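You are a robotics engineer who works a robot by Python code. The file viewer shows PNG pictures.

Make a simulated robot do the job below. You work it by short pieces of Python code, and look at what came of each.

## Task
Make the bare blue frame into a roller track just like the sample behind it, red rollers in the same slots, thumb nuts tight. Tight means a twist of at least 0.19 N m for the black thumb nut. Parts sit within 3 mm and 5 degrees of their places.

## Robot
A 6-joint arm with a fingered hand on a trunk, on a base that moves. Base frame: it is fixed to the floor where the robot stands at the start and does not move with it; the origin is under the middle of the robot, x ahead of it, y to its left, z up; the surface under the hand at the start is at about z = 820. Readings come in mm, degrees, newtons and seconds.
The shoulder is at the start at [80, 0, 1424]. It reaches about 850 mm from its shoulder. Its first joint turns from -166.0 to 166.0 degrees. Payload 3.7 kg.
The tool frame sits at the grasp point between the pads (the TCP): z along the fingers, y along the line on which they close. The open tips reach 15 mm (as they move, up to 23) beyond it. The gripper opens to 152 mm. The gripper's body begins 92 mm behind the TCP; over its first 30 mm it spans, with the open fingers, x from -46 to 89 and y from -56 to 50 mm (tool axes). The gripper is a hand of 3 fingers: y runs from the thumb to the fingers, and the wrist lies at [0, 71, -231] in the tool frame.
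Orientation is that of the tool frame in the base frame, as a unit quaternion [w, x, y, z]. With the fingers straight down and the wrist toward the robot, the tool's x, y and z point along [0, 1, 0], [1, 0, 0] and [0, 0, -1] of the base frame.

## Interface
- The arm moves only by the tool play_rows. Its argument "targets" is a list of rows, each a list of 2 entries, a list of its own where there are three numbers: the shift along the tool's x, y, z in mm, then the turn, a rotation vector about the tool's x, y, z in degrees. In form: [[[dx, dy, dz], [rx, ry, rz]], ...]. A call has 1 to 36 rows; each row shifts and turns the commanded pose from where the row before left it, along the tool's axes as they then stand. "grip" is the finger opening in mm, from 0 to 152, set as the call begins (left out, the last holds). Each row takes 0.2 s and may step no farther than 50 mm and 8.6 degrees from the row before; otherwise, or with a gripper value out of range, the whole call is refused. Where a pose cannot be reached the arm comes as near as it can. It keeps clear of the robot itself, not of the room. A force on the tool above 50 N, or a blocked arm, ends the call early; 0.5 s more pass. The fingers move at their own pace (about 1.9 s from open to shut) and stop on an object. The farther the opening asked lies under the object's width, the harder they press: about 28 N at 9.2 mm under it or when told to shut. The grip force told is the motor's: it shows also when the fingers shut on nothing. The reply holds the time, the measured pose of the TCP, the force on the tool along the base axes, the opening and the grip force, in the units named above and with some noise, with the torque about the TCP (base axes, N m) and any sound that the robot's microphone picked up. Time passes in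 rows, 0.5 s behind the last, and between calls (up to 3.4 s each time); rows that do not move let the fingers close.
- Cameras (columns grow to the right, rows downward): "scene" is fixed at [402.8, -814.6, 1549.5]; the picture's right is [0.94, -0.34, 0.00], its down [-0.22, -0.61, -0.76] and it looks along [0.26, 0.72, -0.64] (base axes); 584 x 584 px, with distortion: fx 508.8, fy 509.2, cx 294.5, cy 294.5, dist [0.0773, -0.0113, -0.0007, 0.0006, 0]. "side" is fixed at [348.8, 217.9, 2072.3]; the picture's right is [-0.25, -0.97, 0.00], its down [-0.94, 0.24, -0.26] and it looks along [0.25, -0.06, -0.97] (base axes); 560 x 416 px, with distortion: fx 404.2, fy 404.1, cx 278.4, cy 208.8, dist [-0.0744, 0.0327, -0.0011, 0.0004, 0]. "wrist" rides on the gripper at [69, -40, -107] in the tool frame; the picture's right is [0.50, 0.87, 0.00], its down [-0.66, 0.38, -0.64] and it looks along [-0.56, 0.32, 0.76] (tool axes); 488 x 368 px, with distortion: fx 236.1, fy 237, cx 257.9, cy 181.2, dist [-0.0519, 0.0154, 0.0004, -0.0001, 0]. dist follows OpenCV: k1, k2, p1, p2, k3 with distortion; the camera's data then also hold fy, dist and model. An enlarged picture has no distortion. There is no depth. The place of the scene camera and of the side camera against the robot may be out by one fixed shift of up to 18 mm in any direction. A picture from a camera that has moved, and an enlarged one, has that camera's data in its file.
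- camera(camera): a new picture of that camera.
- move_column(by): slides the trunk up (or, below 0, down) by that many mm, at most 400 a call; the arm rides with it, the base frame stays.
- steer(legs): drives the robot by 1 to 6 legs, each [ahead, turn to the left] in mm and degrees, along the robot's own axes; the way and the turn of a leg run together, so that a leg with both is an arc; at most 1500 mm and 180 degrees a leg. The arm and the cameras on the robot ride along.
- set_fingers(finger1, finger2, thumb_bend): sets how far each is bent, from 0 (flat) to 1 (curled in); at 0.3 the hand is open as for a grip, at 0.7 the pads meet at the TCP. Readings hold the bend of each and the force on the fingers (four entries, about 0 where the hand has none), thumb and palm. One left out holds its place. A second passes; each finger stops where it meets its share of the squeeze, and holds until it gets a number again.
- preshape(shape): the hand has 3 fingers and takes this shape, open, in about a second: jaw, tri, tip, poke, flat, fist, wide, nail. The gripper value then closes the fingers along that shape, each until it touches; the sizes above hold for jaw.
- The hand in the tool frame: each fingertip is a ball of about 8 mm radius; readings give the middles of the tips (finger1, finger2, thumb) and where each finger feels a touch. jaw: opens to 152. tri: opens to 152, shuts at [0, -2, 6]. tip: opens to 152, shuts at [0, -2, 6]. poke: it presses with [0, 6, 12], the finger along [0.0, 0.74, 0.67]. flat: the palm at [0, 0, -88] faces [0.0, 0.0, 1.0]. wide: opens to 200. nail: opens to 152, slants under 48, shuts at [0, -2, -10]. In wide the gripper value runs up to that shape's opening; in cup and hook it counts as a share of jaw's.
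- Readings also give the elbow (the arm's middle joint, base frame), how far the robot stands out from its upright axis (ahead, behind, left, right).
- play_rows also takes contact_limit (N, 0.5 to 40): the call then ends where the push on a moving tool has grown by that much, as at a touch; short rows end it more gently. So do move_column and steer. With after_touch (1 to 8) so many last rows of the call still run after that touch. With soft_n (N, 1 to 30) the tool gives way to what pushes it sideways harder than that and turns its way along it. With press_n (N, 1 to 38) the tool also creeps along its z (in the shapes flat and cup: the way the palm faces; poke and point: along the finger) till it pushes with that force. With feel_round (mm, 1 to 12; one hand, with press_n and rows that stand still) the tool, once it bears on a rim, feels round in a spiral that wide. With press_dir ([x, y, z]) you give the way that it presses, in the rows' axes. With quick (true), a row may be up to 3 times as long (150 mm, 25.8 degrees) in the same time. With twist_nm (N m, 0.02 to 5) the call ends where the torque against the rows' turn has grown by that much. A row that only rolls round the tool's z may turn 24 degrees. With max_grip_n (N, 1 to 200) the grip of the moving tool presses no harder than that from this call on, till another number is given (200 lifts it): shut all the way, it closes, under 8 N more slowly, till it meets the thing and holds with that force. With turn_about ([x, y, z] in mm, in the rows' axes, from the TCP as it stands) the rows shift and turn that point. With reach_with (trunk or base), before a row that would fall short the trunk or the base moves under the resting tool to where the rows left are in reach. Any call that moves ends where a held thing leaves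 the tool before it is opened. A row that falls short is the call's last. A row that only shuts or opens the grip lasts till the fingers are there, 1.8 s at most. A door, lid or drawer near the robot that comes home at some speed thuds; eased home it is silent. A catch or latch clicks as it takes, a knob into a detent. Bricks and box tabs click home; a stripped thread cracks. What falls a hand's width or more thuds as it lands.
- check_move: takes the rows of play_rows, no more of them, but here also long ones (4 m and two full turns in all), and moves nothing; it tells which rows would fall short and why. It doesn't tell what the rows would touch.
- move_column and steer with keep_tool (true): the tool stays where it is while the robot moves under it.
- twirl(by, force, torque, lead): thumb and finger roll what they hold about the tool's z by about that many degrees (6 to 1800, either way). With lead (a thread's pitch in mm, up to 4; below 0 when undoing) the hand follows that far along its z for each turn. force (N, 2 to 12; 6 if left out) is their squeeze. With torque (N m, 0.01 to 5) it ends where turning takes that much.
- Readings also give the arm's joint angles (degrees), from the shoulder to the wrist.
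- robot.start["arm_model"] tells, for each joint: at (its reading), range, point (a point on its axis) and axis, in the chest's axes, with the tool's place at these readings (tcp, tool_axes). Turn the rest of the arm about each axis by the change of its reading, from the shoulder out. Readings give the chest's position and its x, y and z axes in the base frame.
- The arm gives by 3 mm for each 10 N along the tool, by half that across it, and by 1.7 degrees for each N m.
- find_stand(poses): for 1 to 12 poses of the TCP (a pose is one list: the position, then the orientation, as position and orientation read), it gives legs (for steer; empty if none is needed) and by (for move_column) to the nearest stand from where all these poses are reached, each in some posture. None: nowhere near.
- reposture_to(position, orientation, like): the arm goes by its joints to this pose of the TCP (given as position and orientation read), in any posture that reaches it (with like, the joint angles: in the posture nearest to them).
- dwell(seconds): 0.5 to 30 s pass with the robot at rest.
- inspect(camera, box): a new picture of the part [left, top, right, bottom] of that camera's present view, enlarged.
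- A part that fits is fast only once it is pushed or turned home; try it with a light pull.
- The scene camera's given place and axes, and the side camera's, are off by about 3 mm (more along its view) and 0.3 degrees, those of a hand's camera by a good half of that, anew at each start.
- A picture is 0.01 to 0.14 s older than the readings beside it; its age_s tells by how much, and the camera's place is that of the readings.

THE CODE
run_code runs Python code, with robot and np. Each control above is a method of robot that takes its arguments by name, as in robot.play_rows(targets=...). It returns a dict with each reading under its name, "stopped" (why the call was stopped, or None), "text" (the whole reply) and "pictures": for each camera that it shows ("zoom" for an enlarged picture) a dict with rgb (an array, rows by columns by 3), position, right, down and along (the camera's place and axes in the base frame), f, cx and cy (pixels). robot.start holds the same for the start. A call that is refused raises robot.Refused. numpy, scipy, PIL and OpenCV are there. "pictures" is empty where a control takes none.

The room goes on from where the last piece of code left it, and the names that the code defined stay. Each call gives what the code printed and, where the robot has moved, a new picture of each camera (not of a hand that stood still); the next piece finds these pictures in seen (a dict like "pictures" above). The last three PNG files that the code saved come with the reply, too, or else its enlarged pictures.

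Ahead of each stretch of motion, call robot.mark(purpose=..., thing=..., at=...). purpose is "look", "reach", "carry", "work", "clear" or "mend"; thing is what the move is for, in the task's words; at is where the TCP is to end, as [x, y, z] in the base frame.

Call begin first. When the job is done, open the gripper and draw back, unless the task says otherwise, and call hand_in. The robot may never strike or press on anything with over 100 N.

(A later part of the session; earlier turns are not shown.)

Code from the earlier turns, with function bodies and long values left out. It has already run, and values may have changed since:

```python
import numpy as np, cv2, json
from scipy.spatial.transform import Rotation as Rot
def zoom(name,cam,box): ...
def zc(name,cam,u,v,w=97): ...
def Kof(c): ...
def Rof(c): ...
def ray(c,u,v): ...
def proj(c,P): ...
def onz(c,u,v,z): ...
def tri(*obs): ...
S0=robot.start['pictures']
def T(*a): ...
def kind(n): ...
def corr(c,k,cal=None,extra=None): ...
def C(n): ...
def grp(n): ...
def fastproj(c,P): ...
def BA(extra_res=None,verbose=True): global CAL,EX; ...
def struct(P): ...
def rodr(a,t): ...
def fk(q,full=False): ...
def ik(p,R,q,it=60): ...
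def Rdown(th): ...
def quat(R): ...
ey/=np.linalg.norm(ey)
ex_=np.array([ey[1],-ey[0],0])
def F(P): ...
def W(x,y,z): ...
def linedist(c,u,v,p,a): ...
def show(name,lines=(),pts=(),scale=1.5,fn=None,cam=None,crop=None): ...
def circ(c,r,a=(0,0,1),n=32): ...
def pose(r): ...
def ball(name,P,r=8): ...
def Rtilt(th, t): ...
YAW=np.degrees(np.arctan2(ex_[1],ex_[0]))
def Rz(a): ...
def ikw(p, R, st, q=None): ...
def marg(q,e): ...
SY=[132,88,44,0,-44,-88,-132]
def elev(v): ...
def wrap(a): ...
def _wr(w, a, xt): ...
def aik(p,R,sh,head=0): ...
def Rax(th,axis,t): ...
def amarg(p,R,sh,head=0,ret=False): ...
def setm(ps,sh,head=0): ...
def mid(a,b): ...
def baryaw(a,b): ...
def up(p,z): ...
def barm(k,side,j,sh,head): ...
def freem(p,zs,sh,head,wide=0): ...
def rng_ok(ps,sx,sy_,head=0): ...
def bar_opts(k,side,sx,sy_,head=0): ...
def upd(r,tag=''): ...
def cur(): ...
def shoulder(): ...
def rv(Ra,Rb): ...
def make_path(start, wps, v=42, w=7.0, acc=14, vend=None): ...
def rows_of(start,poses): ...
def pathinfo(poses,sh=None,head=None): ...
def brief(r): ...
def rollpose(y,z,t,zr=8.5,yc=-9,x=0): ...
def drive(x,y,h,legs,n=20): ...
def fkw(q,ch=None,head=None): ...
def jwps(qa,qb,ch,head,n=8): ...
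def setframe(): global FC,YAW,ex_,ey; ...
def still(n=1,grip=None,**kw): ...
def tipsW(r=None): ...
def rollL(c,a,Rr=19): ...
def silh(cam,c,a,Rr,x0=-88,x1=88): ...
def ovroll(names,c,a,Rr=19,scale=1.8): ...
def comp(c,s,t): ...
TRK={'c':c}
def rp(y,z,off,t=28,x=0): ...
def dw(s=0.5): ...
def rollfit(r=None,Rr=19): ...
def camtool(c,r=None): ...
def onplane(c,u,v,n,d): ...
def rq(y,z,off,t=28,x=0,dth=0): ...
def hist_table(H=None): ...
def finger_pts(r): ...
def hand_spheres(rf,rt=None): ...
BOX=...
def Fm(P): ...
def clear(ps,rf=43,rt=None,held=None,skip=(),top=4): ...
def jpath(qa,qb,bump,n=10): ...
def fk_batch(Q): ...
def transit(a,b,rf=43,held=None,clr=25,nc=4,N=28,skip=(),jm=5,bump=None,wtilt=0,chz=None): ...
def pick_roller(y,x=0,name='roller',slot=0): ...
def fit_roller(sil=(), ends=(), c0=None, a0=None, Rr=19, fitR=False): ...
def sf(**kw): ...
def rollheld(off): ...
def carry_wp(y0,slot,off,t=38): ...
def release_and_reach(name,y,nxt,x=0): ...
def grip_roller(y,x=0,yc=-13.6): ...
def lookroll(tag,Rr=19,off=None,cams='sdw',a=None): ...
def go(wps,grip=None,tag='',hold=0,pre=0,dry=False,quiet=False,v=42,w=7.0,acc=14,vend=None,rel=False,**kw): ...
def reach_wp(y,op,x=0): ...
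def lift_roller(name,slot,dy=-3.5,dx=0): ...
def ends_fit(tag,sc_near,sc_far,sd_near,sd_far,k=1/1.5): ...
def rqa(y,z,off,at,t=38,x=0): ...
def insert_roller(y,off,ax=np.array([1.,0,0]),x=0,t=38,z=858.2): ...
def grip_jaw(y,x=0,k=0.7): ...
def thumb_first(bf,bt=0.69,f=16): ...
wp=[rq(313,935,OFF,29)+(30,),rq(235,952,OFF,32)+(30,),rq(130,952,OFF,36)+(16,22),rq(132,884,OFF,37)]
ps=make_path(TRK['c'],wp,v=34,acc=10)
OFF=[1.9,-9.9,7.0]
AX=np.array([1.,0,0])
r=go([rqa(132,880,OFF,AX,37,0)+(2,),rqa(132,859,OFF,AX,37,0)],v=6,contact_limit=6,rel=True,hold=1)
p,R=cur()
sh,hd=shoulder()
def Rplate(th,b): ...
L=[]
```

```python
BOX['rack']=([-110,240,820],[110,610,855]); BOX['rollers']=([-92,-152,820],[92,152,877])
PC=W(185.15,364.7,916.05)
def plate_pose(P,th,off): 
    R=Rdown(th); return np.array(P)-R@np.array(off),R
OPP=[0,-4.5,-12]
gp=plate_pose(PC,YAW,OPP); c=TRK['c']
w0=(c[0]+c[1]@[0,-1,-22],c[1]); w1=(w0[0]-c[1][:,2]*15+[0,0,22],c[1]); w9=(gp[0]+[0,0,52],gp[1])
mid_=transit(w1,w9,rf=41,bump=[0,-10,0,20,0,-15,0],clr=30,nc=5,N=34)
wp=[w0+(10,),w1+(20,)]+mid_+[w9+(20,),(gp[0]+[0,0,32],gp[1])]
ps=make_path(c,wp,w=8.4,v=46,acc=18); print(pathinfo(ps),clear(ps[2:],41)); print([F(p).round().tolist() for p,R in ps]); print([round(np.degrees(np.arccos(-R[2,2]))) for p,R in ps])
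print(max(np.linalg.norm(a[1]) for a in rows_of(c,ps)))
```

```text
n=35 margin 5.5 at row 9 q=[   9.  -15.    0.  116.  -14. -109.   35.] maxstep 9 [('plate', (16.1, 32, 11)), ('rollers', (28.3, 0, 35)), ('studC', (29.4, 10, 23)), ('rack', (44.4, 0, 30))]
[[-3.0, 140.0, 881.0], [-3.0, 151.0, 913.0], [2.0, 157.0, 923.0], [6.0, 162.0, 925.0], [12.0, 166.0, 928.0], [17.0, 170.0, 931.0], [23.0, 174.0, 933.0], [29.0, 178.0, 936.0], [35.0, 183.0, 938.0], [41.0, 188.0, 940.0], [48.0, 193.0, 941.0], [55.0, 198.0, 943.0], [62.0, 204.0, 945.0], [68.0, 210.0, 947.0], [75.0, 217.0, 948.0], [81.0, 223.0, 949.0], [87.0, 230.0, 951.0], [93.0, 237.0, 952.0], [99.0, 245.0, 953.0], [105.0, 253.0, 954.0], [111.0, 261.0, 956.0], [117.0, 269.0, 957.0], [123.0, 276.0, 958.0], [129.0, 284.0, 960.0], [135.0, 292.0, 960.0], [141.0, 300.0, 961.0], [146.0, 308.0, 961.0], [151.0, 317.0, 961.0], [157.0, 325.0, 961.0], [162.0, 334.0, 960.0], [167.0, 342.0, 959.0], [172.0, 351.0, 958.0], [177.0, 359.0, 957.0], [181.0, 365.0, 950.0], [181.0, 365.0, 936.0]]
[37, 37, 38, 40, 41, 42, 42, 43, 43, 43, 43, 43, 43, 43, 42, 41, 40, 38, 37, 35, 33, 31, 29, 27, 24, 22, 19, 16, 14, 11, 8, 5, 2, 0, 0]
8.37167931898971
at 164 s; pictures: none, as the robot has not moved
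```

```python
print(robot.check_move(targets=rows_of(c,ps))['text'])
robot.mark(purpose='reach',thing='orange end plate',at=gp[0].round().tolist())
r=go(wp,grip=66,pre=1,w=8.4,v=46,acc=18)
def plateL(c,a,n):
    # c: middle of the top edge, a: along, n: normal
    d=np.cross(a,n); d=-d if d[2]>0 else d; L=[]
    for s in(4,-4): L.append([c+n*s+a*88,c+n*s-a*88,c+n*s-a*88+d*90,c+n*s+a*88+d*90,c+n*s+a*88])
    return L
zoom('w10_a','wrist',[0,0,488,368]); show('w10_a',plateL(PC,ey,ex_),scale=2)
zc('sd_k','side',285,220,150); show('sd_k',sum([rollL(W(0,y,857.3),ex_) for y in SY],[]),scale=1.8)
```

```text
every row is in reach
fingertips at the last pose, as now bent (base frame): [[799.0, 444.0, 929.0], [803.0, 492.0, 929.0], [848.0, 464.0, 924.0]]
t 172.8 stop None | p [814.5 464.9 935.2] F() [180.04 363.08 935.2 ] thumb az -5.11 z [-0.007, 0.0017, -1.0] | force [0.2, 0.3, 0.4] M [-0.03, -0.01, 0.03] | w 66.6 gf 0.0 [0.1, 0.1, 0.0, 0.0, 0.0, 0.1] tips [[36.0, 20.7, 6.3], [-36.3, 21.2, 6.1], [0.0, -40.8, 5.1]] q [2.0, 10.5, 0.0, 91.4, -14.5, -65.0, -157.4] chest [322.9, 348.1, 1476.2]
   n 36 stop None err [-0.75 -1.56 -0.85] rot err [0.1  0.4  0.13] | vs cmd [-0.75 -1.56 -0.85]
at 173 s; pictures: scene, wrist, side, ov_w10_a.png, ov_sd_k.png
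```

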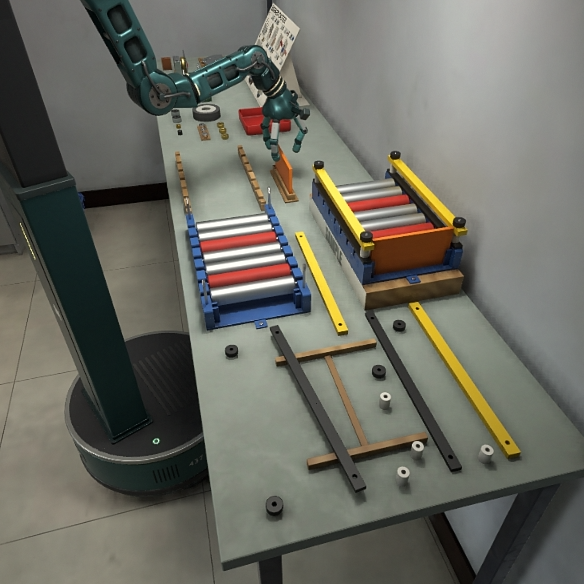

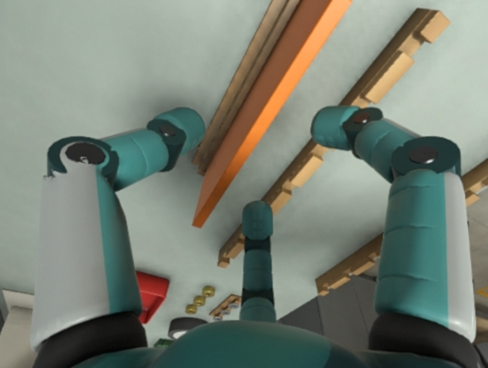

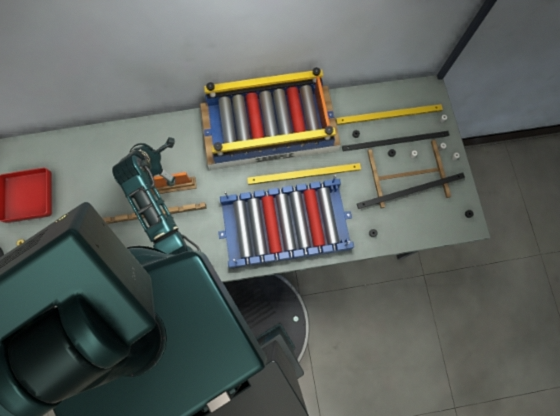

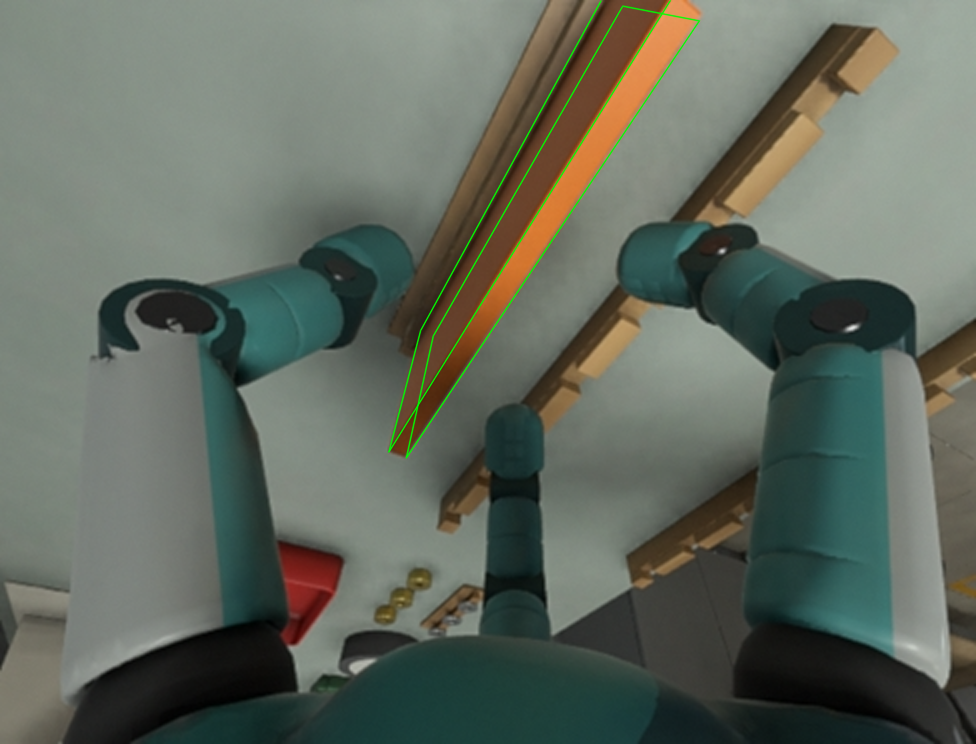

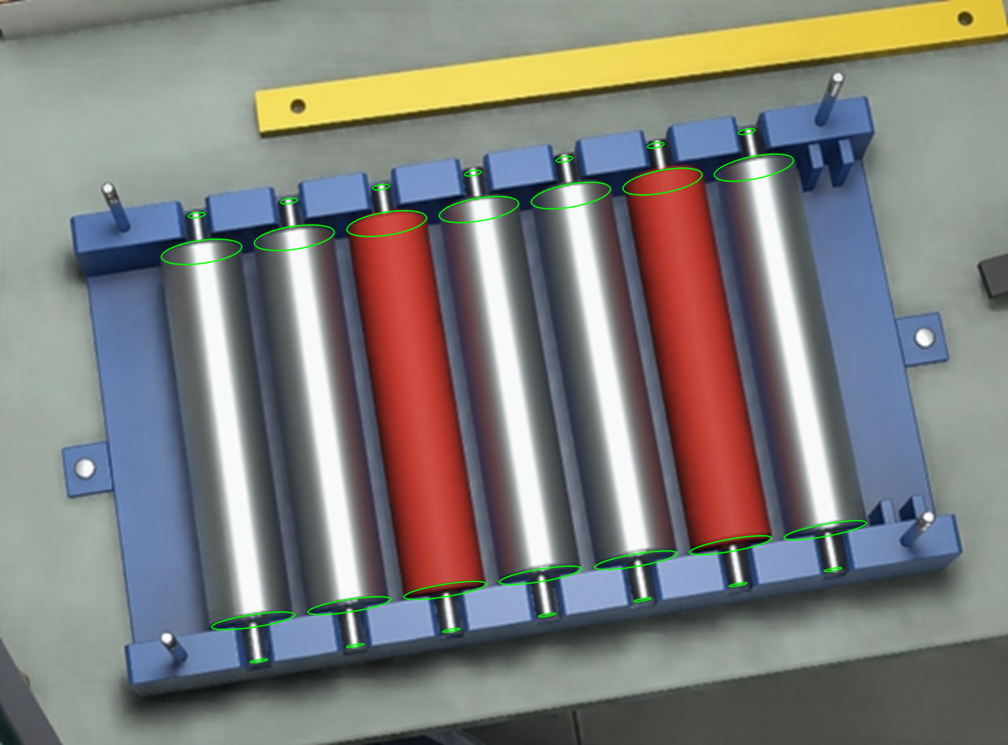

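```python
r=go([gp],grip=32,v=8,contact_limit=4,rel=0.6,hold=1); p,R=cur(); it=R.T@(PC-p); print(it)
if not r['stopped']:
    r=still(5,grip=0,max_grip_n=14); print(r.get('touch'),r['bend'])
```

```text
t 174.5 stop None | p [816.5 468.9 905.3] F() [181.67 367.24 905.3 ] thumb az -5.27 z [-0.0015, -0.0013, -1.0] | force [-1.0, 0.0, 0.1] M [0.01, 0.02, 0.0] | w 31.6 gf 0.0 [0.1, 0.0, 0.0, 0.0, 0.0, 0.0] tips [[20.8, 12.0, 5.7], [-21.5, 11.9, 5.8], [0.0, -24.1, 5.8]] q [1.4, 10.5, 0.0, 84.7, -16.2, -58.2, -154.6] chest [323.0, 348.2, 1476.2]
   n 6 stop None err [1.25 2.44 1.25] rot err [-0.08  0.08 -0.03] | vs cmd [0.8  1.5  0.74]
[  2.56  -3.47 -10.75]
t 176.6 stop None | p [818.  468.6 903.7] F() [183.19 367.08 903.7 ] thumb az -5.27 z [-0.0015, -0.0013, -1.0] | force [-0.4, -0.4, 0.8] M [-0.03, -0.02, 0.0] | w 9.7 gf 14.3 [11.7, 7.8, 0.0, 0.0, 15.4, 0.1] tips [[6.0, 3.5, 6.2], [-7.4, 4.5, 3.2], [-0.2, -15.7, 6.0]] q [1.4, 10.5, 0.0, 84.5, -16.2, -58.1, -154.5] chest [323.5, 348.3, 1476.2]
[[5.6, -2.0, 6.0], [-5.5, 0.3, 4.5], [0.0, -9.9, 5.7]] [0.7, 0.71, 0.66]
at 177 s; pictures: scene, wrist, side
```

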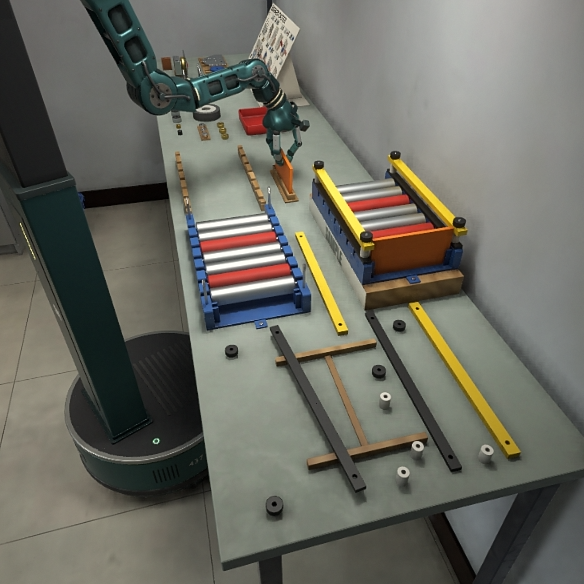

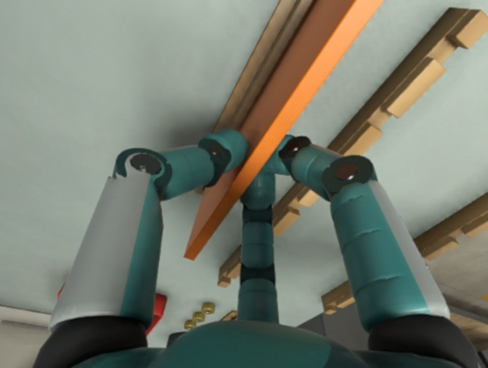

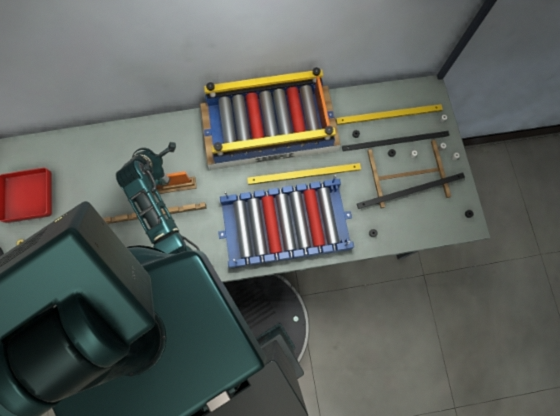

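```python
robot.mark(purpose='carry',thing='orange end plate',at=W(0,-163,904).round().tolist())
c=TRK['c']; r=go([(c[0]+[0,0,40],c[1])],v=12,hold=1); print(r.get('touch'))
p,R=cur(); PO=np.array([2.4,-5.7,-12.3]); pc=p+R@PO
u,v=proj(corr(S0['scene'],'scene'),pc-[0,0,40]); zc('sc_k','scene',u,v,97); u,v=proj(corr(S0['side'],'side'),pc-[0,0,40]); zc('sd_k','side',u,v,93); zoom('w11_a','wrist',[100,0,460,272])
for n in('sc_k','sd_k','w11_a'): show(n,plateL(pc,R[:,0],R[:,1]),scale=1.6)
```

```text
t 177.8 stop None | p [815.9 467.9 944. ] F() [181.16 366.19 944.  ] thumb az -5.11 z [0.0013, -0.0015, -1.0] | force [-0.7, -0.2, -1.2] M [0.02, -0.03, -0.01] | w 9.9 gf 14.1 [12.5, 9.0, 0.1, 0.1, 16.5, 0.1] tips [[6.0, 3.5, 6.2], [-7.0, 4.1, 2.3], [-0.2, -15.7, 6.0]] q [1.3, 10.7, 0.0, 92.9, -15.0, -66.3, -157.1] chest [323.2, 348.4, 1476.2]
   n 5 stop None err [ 0.2   0.5  -0.56] rot err [-0.03  0.16  0.21] | vs cmd [ 0.2   0.5  -0.56]
[[5.6, -0.4, 5.6], [-5.6, -1.3, 5.3], [-0.8, -9.9, 6.3]]
at 178 s; pictures: scene, wrist, side, ov_sc_k.png, ov_sd_k.png, ov_w11_a.png
```

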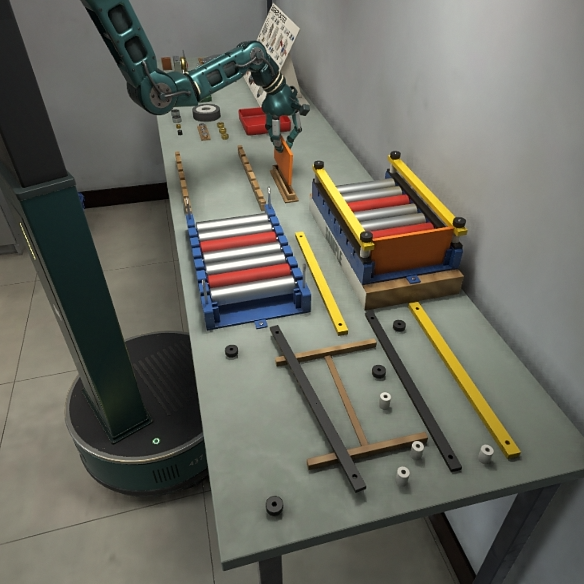

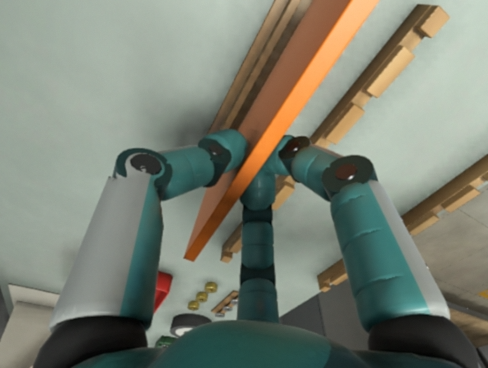

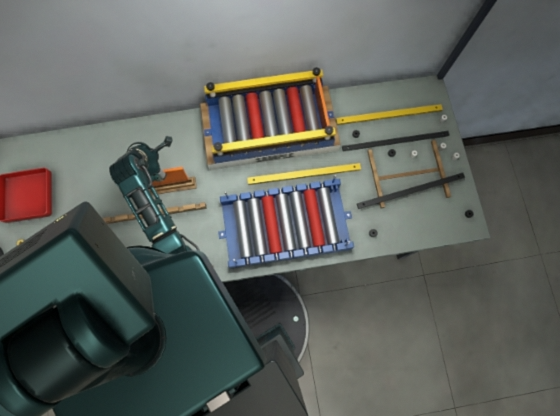

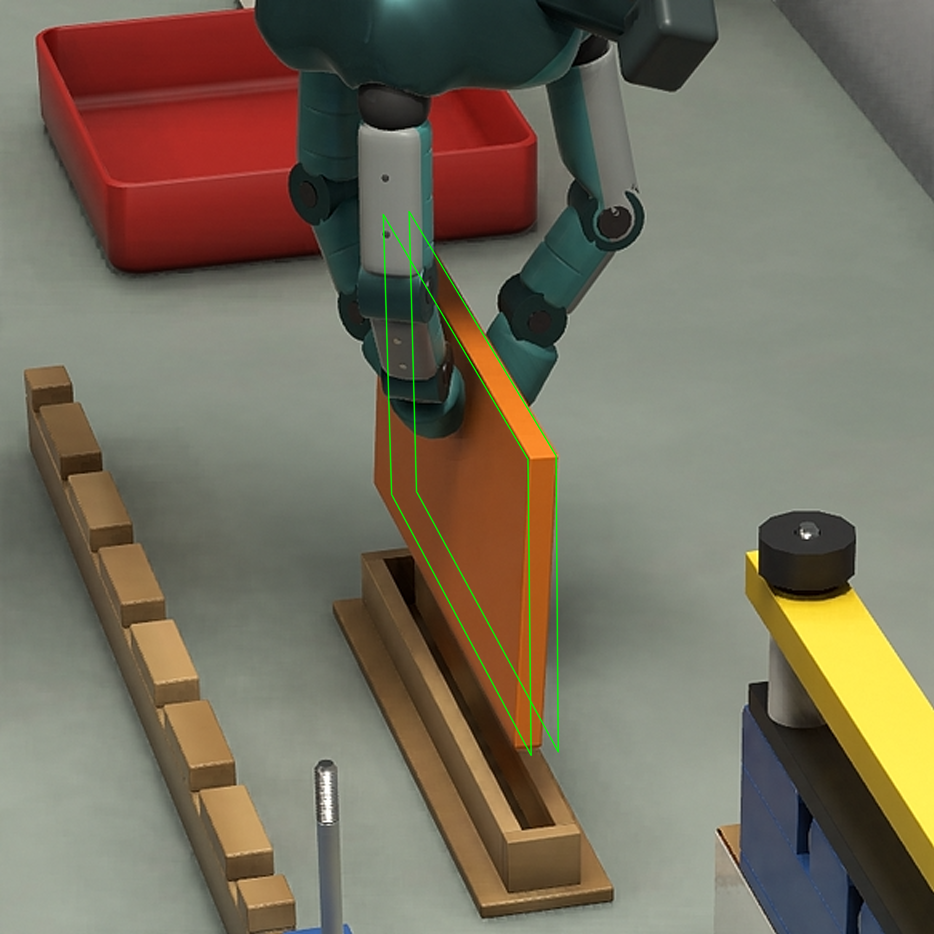

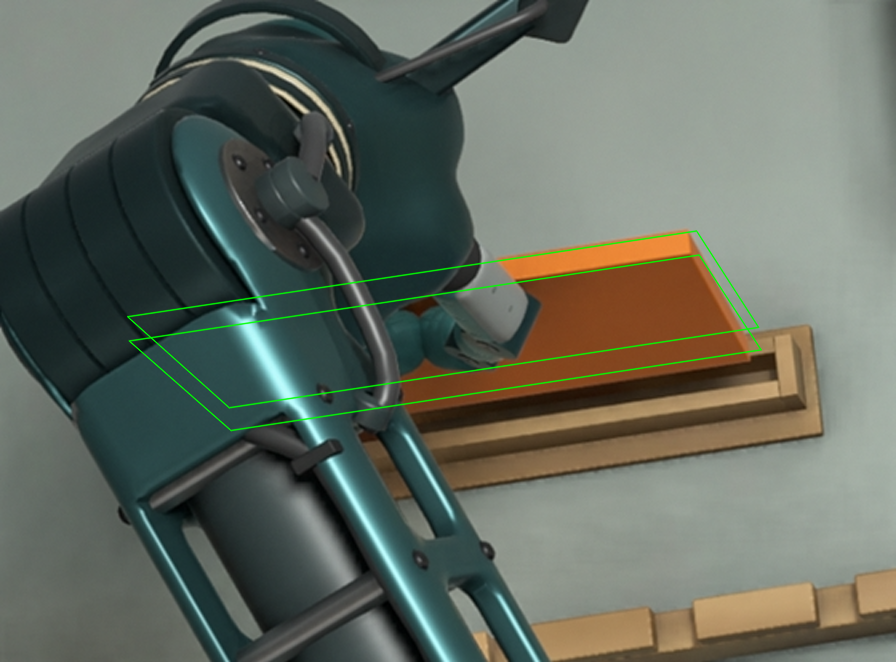

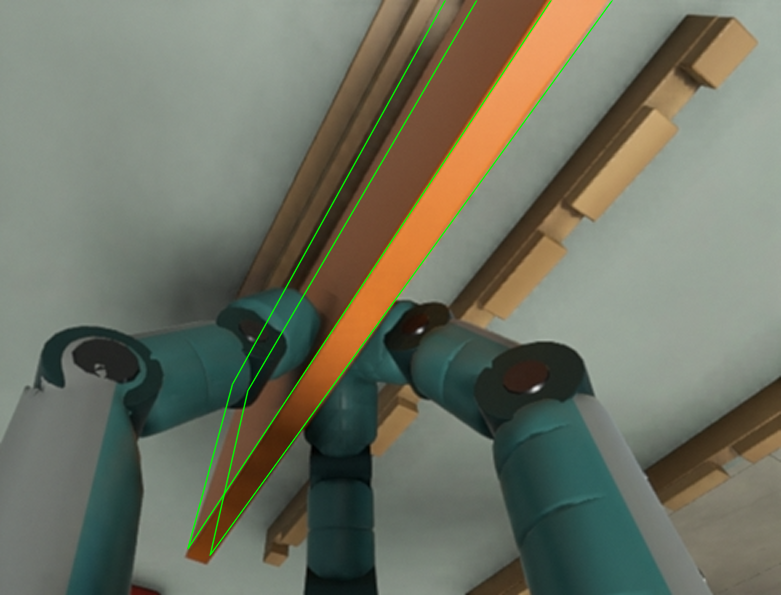

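```python
PO=np.array([0.8,-6.0,-12.3]); PR=Rot.from_rotvec([np.radians(-2.9),0,0]).as_matrix()   # plate axes in the tool
print(PR@[0,0,90])
def plate_goal(x,y,ztop,dyaw=0):
    R=Rdown(YAW-90+dyaw)@PR.T; return W(x,y,ztop)-R@PO,R
held=np.array([[*(PO+PR@[x,0,z]),6] for x in(-84,-42,0,42,84) for z in(4,45,86)])
del BOX['plate']; BOX['holder']=([170,265,820],[200,465,845])
c=TRK['c']; w1=(c[0]+[0,0,25],c[1]); w9=plate_goal(0,-168,995)
mid_=transit(w1,w9,rf=12,held=held,clr=22,nc=4,N=26)
wp=[w1+(20,)]+mid_+[w9+(15,),plate_goal(0,-168,966)]
ps=make_path(c,wp,v=36,w=6,acc=10); print(pathinfo(ps),clear(ps[:-3],12,16,held,top=5)); print([F(p).round().tolist() for p,R in ps]); print([round(np.degrees(np.arccos(-R[2,2]))) for p,R in ps])
```

```text
[ 0.    4.55 89.88]
n=20 margin 13.9 at row 1 q=[   2.   11.    0.   98.  -15.  -71. -158.] maxstep 5 [('sampleTop', (18.3, 5, 30)), ('studC', (20.8, 6, 52)), ('sample', (21.9, 7, 42)), ('rollers', (21.9, 11, 49)), ('studB', (22.1, 16, 43))]
[[181.0, 366.0, 953.0], [180.0, 359.0, 969.0], [175.0, 331.0, 972.0], [169.0, 296.0, 974.0], [162.0, 261.0, 976.0], [154.0, 227.0, 977.0], [144.0, 192.0, 978.0], [134.0, 158.0, 978.0], [122.0, 125.0, 979.0], [109.0, 92.0, 979.0], [96.0, 60.0, 978.0], [82.0, 27.0, 978.0], [68.0, -5.0, 978.0], [55.0, -38.0, 979.0], [41.0, -71.0, 980.0], [27.0, -103.0, 981.0], [13.0, -136.0, 982.0], [2.0, -160.0, 978.0], [1.0, -163.0, 961.0], [1.0, -163.0, 953.0]]
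[0, 0, 1, 1, 2, 2, 2, 2, 3, 3, 3, 3, 3, 3, 3, 3, 3, 3, 3, 3]
at 178 s; pictures: none, as the robot has not moved
```

```python
import inspect
print(cur())
for w_ in wp: print(np.round(w_[0],1), w_[2:] )
print(plate_goal(0,-168,966))
print(go(wp,v=36,w=6,acc=10,hold=1,dry=True))
```

```text
(array([815.9, 467.9, 944. ]), array([[-0.09, -1.  ,  0.  ],
       [-1.  ,  0.09, -0.  ],
       [ 0.  , -0.  , -1.  ]]))
[815.7 467.4 969.6] (20,)
[803.9 423.3 972.5] (30,)
[791.4 379.2 975. ] (30,)
[777.4 335.6 976.8] (30,)
[761.7 293.  978. ] (30,)
[743.9 251.6 978.6] (30,)
[724.5 211.6 978.7] (30,)
[704.2 172.7 978.5] (30,)
[683.5 134.3 978.3] (30,)
[662.8  95.5 978.6] (30,)
[642.   56.1 979.4] (30,)
[620.6  16.5 980.6] (30,)
[588.  -42.2 982.4] (15,)
[588.  -42.2 953.4] ()
(array([588.  , -42.24, 953.41]), array([[-1.  ,  0.09, -0.  ],
       [ 0.09,  0.99, -0.05],
       [ 0.  , -0.05, -1.  ]]))
n=20 margin 13.9 at row 1 q=[   2.   11.    0.   98.  -15.  -71. -158.] maxstep 5
every row is in reach
fingertips at the last pose, as now bent (base frame): [[584.0, -38.0, 948.0], [597.0, -39.0, 952.0], [588.0, -58.0, 949.0]]
[(array([815.7 , 467.4 , 953.41]), array([[-0.09, -1.  ,  0.  ],
       [-1.  ,  0.09, -0.  ],
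       [ 0.  , -0.  , -1.  ]])), (array([813.9 , 460.65, 969.2 ]), array([[-0.11, -0.99,  0.01],
       [-0.99,  0.11, -0.  ],
       [ 0.  , -0.01, -1.  ]])), (array([806.6 , 433.38, 971.84]), array([[-0.18, -0.98,  0.01],
       [-0.98,  0.18, -0.01],
       [ 0.  , -0.01, -1.  ]])), (array([797.14, 399.41, 973.87]), array([[-0.27, -0.96,  0.02],
       [-0.96,  0.27, -0.01],
       [ 0.01, -0.02, -1.  ]])), (array([786.92, 365.34, 975.58]), array([[-0.36, -0.93,  0.02],
       [-0.93,  0.36, -0.02],
       [ 0.01, -0.03, -1.  ]])), (array([775.76, 331.55, 976.89]), array([[-0.45, -0.89,  0.02],
       [-0.89,  0.45, -0.03],
       [ 0.01, -0.03, -1.  ]])), (array([763.42, 298.16, 977.82]), array([[-0.53, -0.85,  0.02],
       [-0.85,  0.53, -0.03],
       [ 0.01, -0.04, -1.  ]])), (array([749.73, 265.29, 978.39]), array([[-0.61, -0.79,  0.02],
       [-0.79,  0.61, -0.04],
       [ 0.02, -0.04, -1.  ]])), (array([734.82, 232.96, 978.63]), array([[-0.69, -0.72,  0.02],
       [-0.72,  0.69, -0.04],
       [ 0.02, -0.04, -1.  ]])), (array([719.02, 201.27, 978.62]), array([[-0.76, -0.65,  0.02],
       [-0.65,  0.76, -0.04],
       [ 0.02, -0.04, -1.  ]])), (array([702.8 , 170.31, 978.46]), array([[-0.82, -0.57,  0.01],
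       [-0.57,  0.82, -0.04],
       [ 0.02, -0.04, -1.  ]])), (array([686.34, 139.56, 978.34]), array([[-0.88, -0.48,  0.01],
       [-0.48,  0.88, -0.04],
       [ 0.01, -0.04, -1.  ]])), (array([669.72, 108.44, 978.49]), array([[-0.92, -0.39,  0.  ],
       [-0.39,  0.92, -0.05],
       [ 0.01, -0.04, -1.  ]])), (array([653.02,  77.  , 978.98]), array([[-0.96, -0.29,  0.  ],
       [-0.29,  0.96, -0.05],
       [ 0.01, -0.05, -1.  ]])), (array([636.27,  45.58, 979.74]), array([[-0.98, -0.19, -0.  ],
       [-0.19,  0.98, -0.05],
       [ 0.01, -0.05, -1.  ]])), (array([619.31,  14.28, 980.65]), array([[-1.  , -0.09, -0.  ],
       [-0.09,  0.99, -0.05],
       [ 0.01, -0.05, -1.  ]])), (array([602.35, -16.38, 981.6 ]), array([[-1.  ,  0.01, -0.  ],
       [ 0.01,  1.  , -0.05],
       [ 0.  , -0.05, -1.  ]])), (array([589.53, -39.47, 978.2 ]), array([[-1.  ,  0.08, -0.  ],
       [ 0.08,  1.  , -0.05],
       [ 0.  , -0.05, -1.  ]])), (array([588.  , -42.24, 961.29]), array([[-1.  ,  0.09, -0.  ],
       [ 0.09,  0.99, -0.05],
       [ 0.  , -0.05, -1.  ]])), (array([588.  , -42.24, 953.41]), array([[-1.  ,  0.09, -0.  ],
       [ 0.09,  0.99, -0.05],
       [ 0.  , -0.05, -1.  ]]))]
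at 178 s; pictures: scene, wrist, side
```

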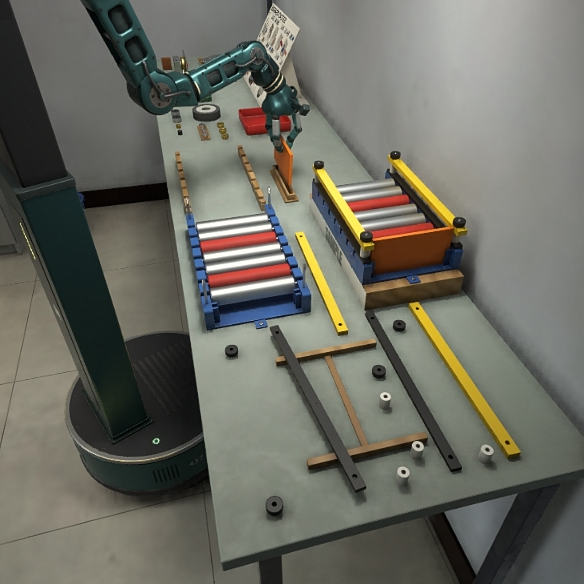

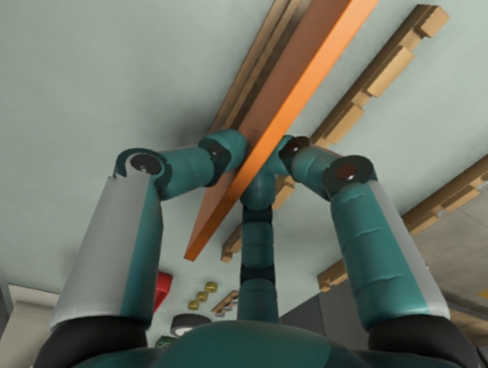

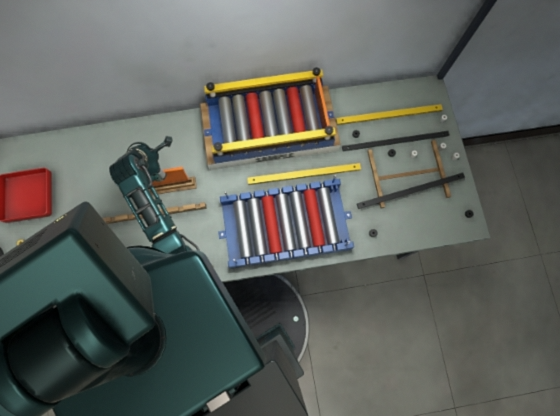

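```python
r=go(wp,v=36,w=6,acc=10,hold=1)
print(r['text'])
```

```text
t 182.4 stop None | p [586.7 -42.2 954.4] F() [  -0.5  -162.71  954.4 ] thumb az -95.04 z [-0.0082, -0.0497, -0.9987] | force [0.2, 0.4, -1.6] M [0.0, -0.01, -0.01] | w 10.0 gf 14.3 [13.1, 9.2, 0.0, 0.0, 15.7, 0.1] tips [[6.1, 2.4, 5.6], [-7.0, 4.1, 2.3], [-0.2, -15.7, 6.0]] q [77.3, 15.3, 0.0, 88.0, -25.3, -68.3, -142.6] chest [323.0, 347.6, 1476.2]
   n 21 stop None err [-1.3   0.04  0.99] rot err [0.04 0.21 0.19] | vs cmd [-1.3   0.04  0.99]
time_s: 182.4
position: [586.7, -42.2, 954.4]
orientation: [-0.003, 0.044, 0.999, -0.025]
ft_force: [0.2, 0.4, -1.6]
moment: [0.0, -0.01, -0.01]
gripper_width: 10.0
finger_force: 14.3
shape: jaw
bend: [0.71, 0.71, 0.67]
finger forces: [13.1, 9.2, 0.0, 0.0, 15.7, 0.1]
fingertips: [[6.1, 2.4, 5.6], [-7.0, 4.1, 2.3], [-0.2, -15.7, 6.0]]
touch: [[3.6, -1.4, 6.4], [-4.4, 0.1, 4.6], [0.3, -9.3, 6.3]]
joint angles: [77.3, 15.3, 0.0, 88.0, -25.3, -68.3, -142.6]
elbow: [462.2, 265.9, 1158.8]
joints allow a turn about the tool's z of: [100.0, -20.0]
trunk travel left (down, up): [-836.0, 4.0]
robot x, y, heading: [321.3, 352.0, 17.8]
stands out: [268.0, 268.0, 304.0, 511.0]
chest position: [323.0, 347.6, 1476.2]
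chest axes: [[0.9525, 0.3045, 0.0001], [-0.3045, 0.9525, 0.0004], [0.0001, -0.0004, 1.0]]
at 182 s; pictures: scene, wrist, side
```

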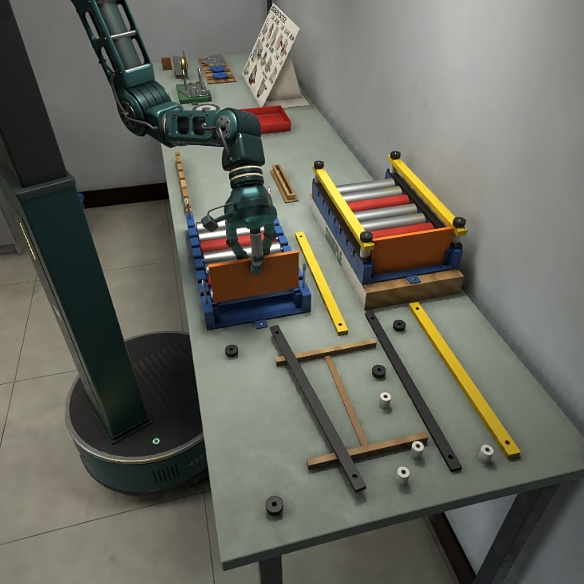

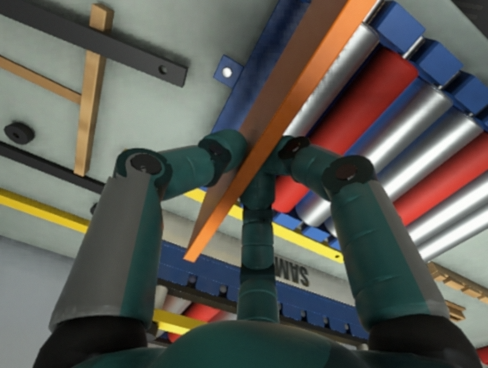

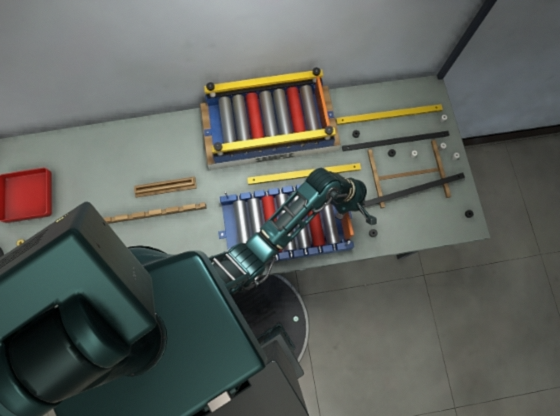

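```python
import dis
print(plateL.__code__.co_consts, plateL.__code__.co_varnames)
print(PO,PR)
p,R=cur()
ptop=p+R@np.array(PO); A_=R@PR
print('model top',F(ptop),A_)
zc('sc_pl5','scene',256,283,120)
zc('sd_pl5','side',345,225,80)
zoom('w_pl5','wrist',[270,0,430,120])
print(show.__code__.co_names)
```

```text
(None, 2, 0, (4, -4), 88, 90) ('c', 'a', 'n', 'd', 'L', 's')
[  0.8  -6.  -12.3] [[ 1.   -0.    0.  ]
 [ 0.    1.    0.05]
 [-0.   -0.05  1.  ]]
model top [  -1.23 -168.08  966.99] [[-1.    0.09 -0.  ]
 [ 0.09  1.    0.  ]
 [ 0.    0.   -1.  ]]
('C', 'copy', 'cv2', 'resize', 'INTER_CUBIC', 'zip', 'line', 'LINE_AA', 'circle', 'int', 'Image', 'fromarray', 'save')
at 182 s; pictures: 300_zoom.png, 301_zoom.png, 302_zoom.png
```

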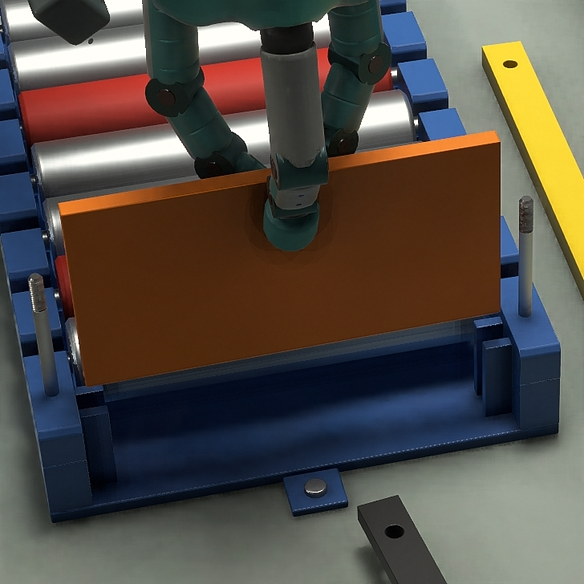

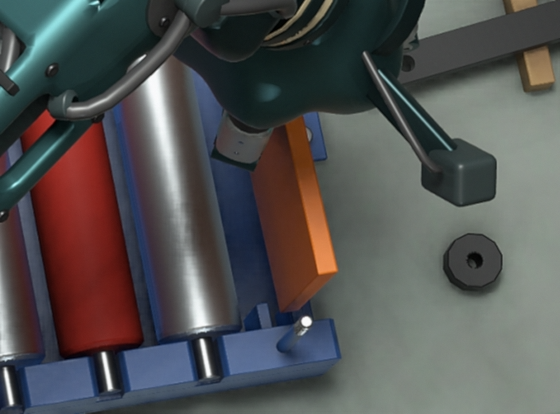

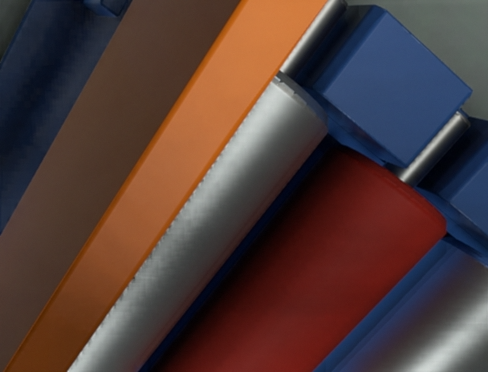

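```python
L=plateL(ptop,A_[:,0],A_[:,1])
print([np.round([F(q) for q in l],1).tolist() for l in L][:3])
G=[]
for sx in (-1,1):
    for y0,y1 in ((-163.2,-158),(-173,-178)):
        G.append(np.array([W(sx*80,y0,866.5),W(sx*92,y0,866.5),W(sx*92,y1,866.5),W(sx*80,y1,866.5),W(sx*80,y0,866.5)]))
    G.append(np.array([W(sx*101,-165,871.3),W(sx*101,-165,931.6)]))
show('sc_pl5',lines=list(L)+G,scale=2)
show('sd_pl5',lines=list(L)+G,scale=2)
```

```text
[[[-89.2, -164.4, 967.3], [86.8, -163.8, 966.7], [86.4, -163.8, 876.7], [-89.6, -164.3, 877.3], [-89.2, -164.4, 967.3]], [[-89.2, -172.4, 967.3], [86.8, -171.8, 966.7], [86.4, -171.8, 876.7], [-89.6, -172.3, 877.3], [-89.2, -172.4, 967.3]]]
at 182 s; pictures: ov_sc_pl5.png, ov_sd_pl5.png
```

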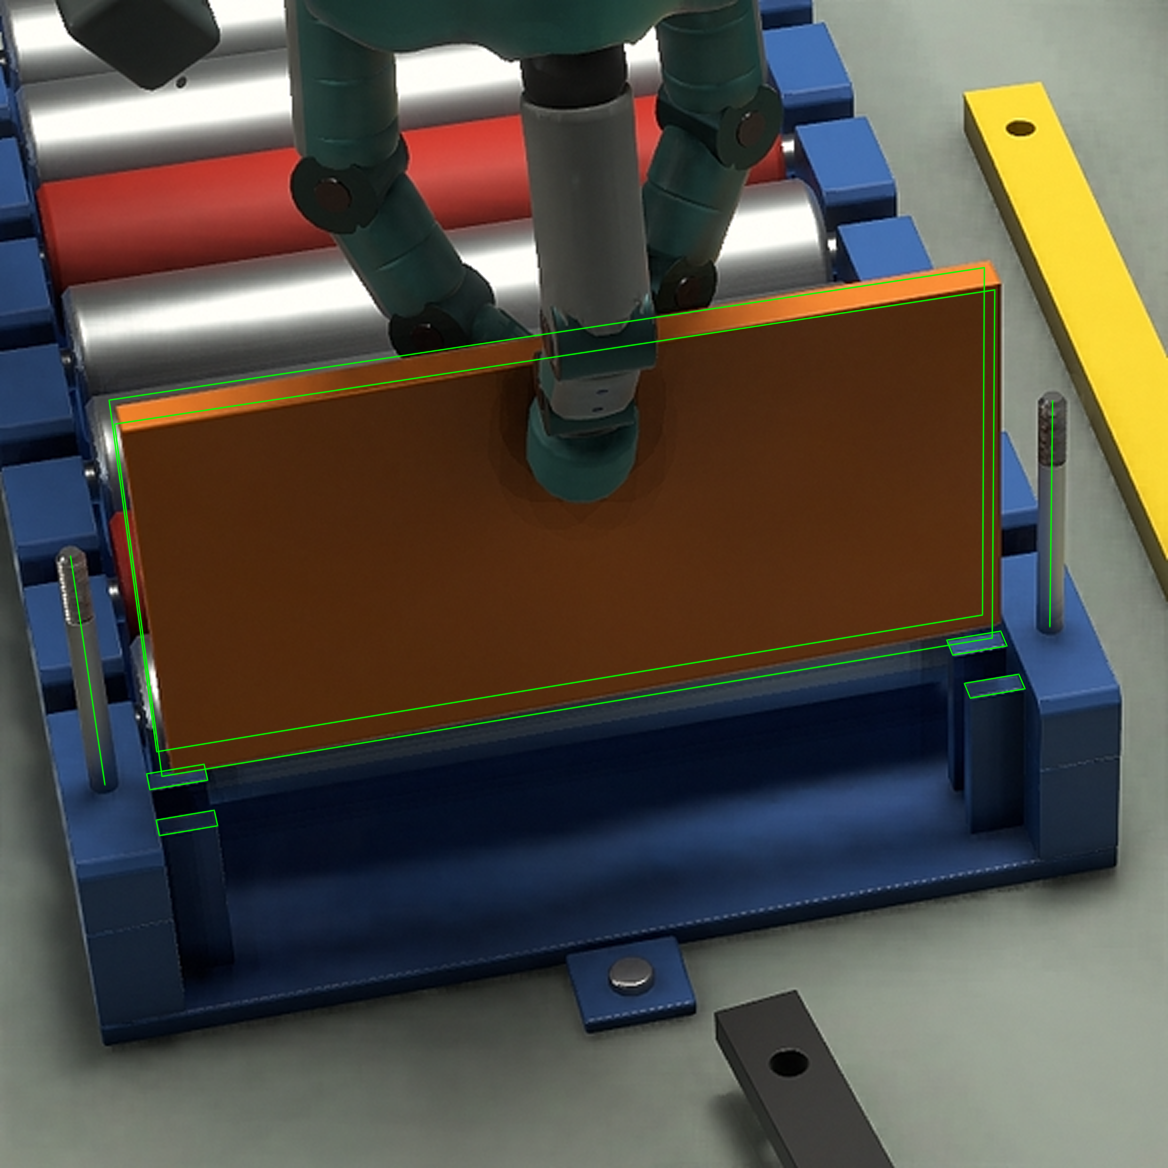

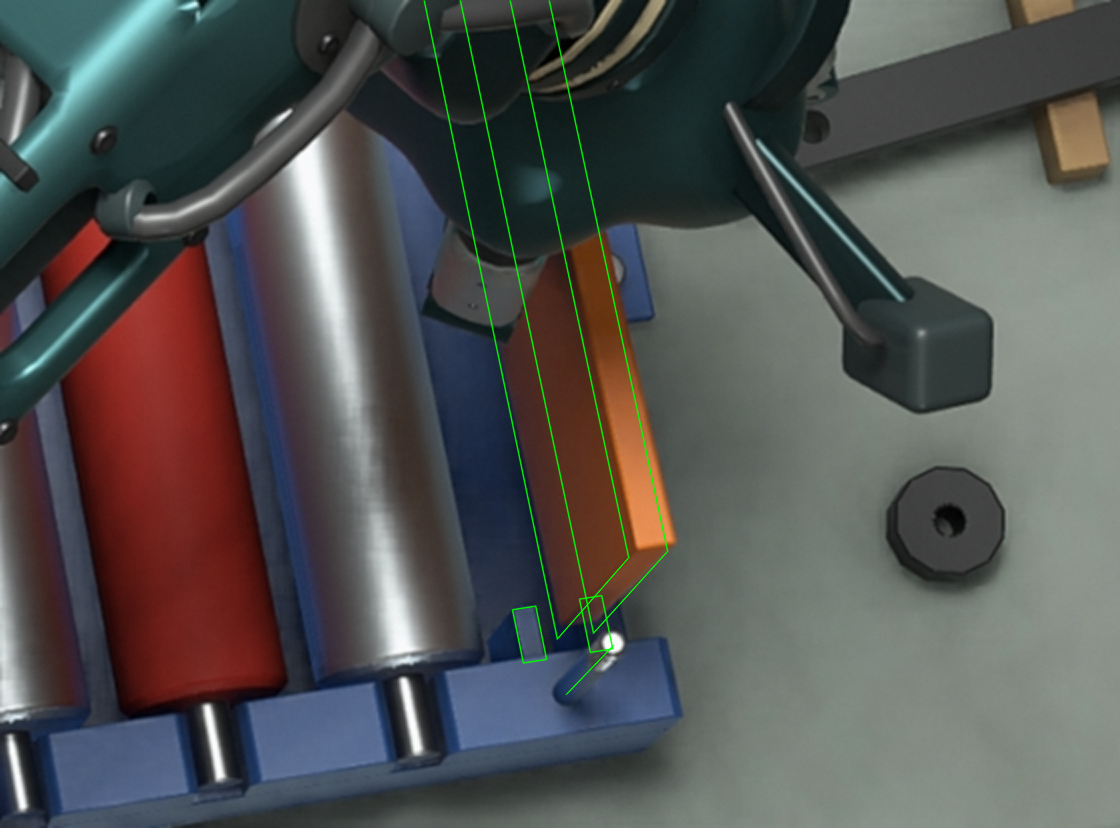

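```python
from PIL import Image
import cv2
def crops(name,uvs,half=25,s=8,fn='crops.png',gain=1.0):
    im=np.array(C(name)['rgb']); tiles=[]
    for (u,v) in uvs:
        u=int(round(u)); v=int(round(v))
        pad=cv2.copyMakeBorder(im,half,half,half,half,cv2.BORDER_CONSTANT)
        t=pad[v:v+2*half+1,u:u+2*half+1]
        t=cv2.resize(t,None,fx=s,fy=s,interpolation=cv2.INTER_CUBIC)
        t=np.clip(255*(t/255.)**(1/gain),0,255).astype(np.uint8).copy()
        c=int((half+0.5)*s)
        for k in range(-half//5*5,half+1,5):
            cv2.line(t,(c+k*s,0),(c+k*s,6),(0,255,0),1); cv2.line(t,(0,c+k*s),(6,c+k*s),(0,255,0),1)
        cv2.drawMarker(t,(c,c),(0,255,0),cv2.MARKER_CROSS,9,1)
        cv2.putText(t,f'{u},{v}',(10,22),cv2.FONT_HERSHEY_SIMPLEX,0.5,(255,255,255),1)
        tiles.append(t)
    n=len(tiles); nc=min(3,n)
    while len(tiles)%nc: tiles.append(np.zeros_like(tiles[0]))
    Image.fromarray(np.vstack([np.hstack(tiles[i:i+nc]) for i in range(0,len(tiles),nc)])).save(fn)
crops('sc_pl5',[(61,215),(500,142),(85,385),(500,311),(90,410),(497,343)],gain=1.6,fn='c1.png')
crops('sd_pl5',[(318,274),(338,270),(281,313)],gain=1.4,fn='c2.png')
```

```text
at 182 s; pictures: c1.png, c2.png
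```

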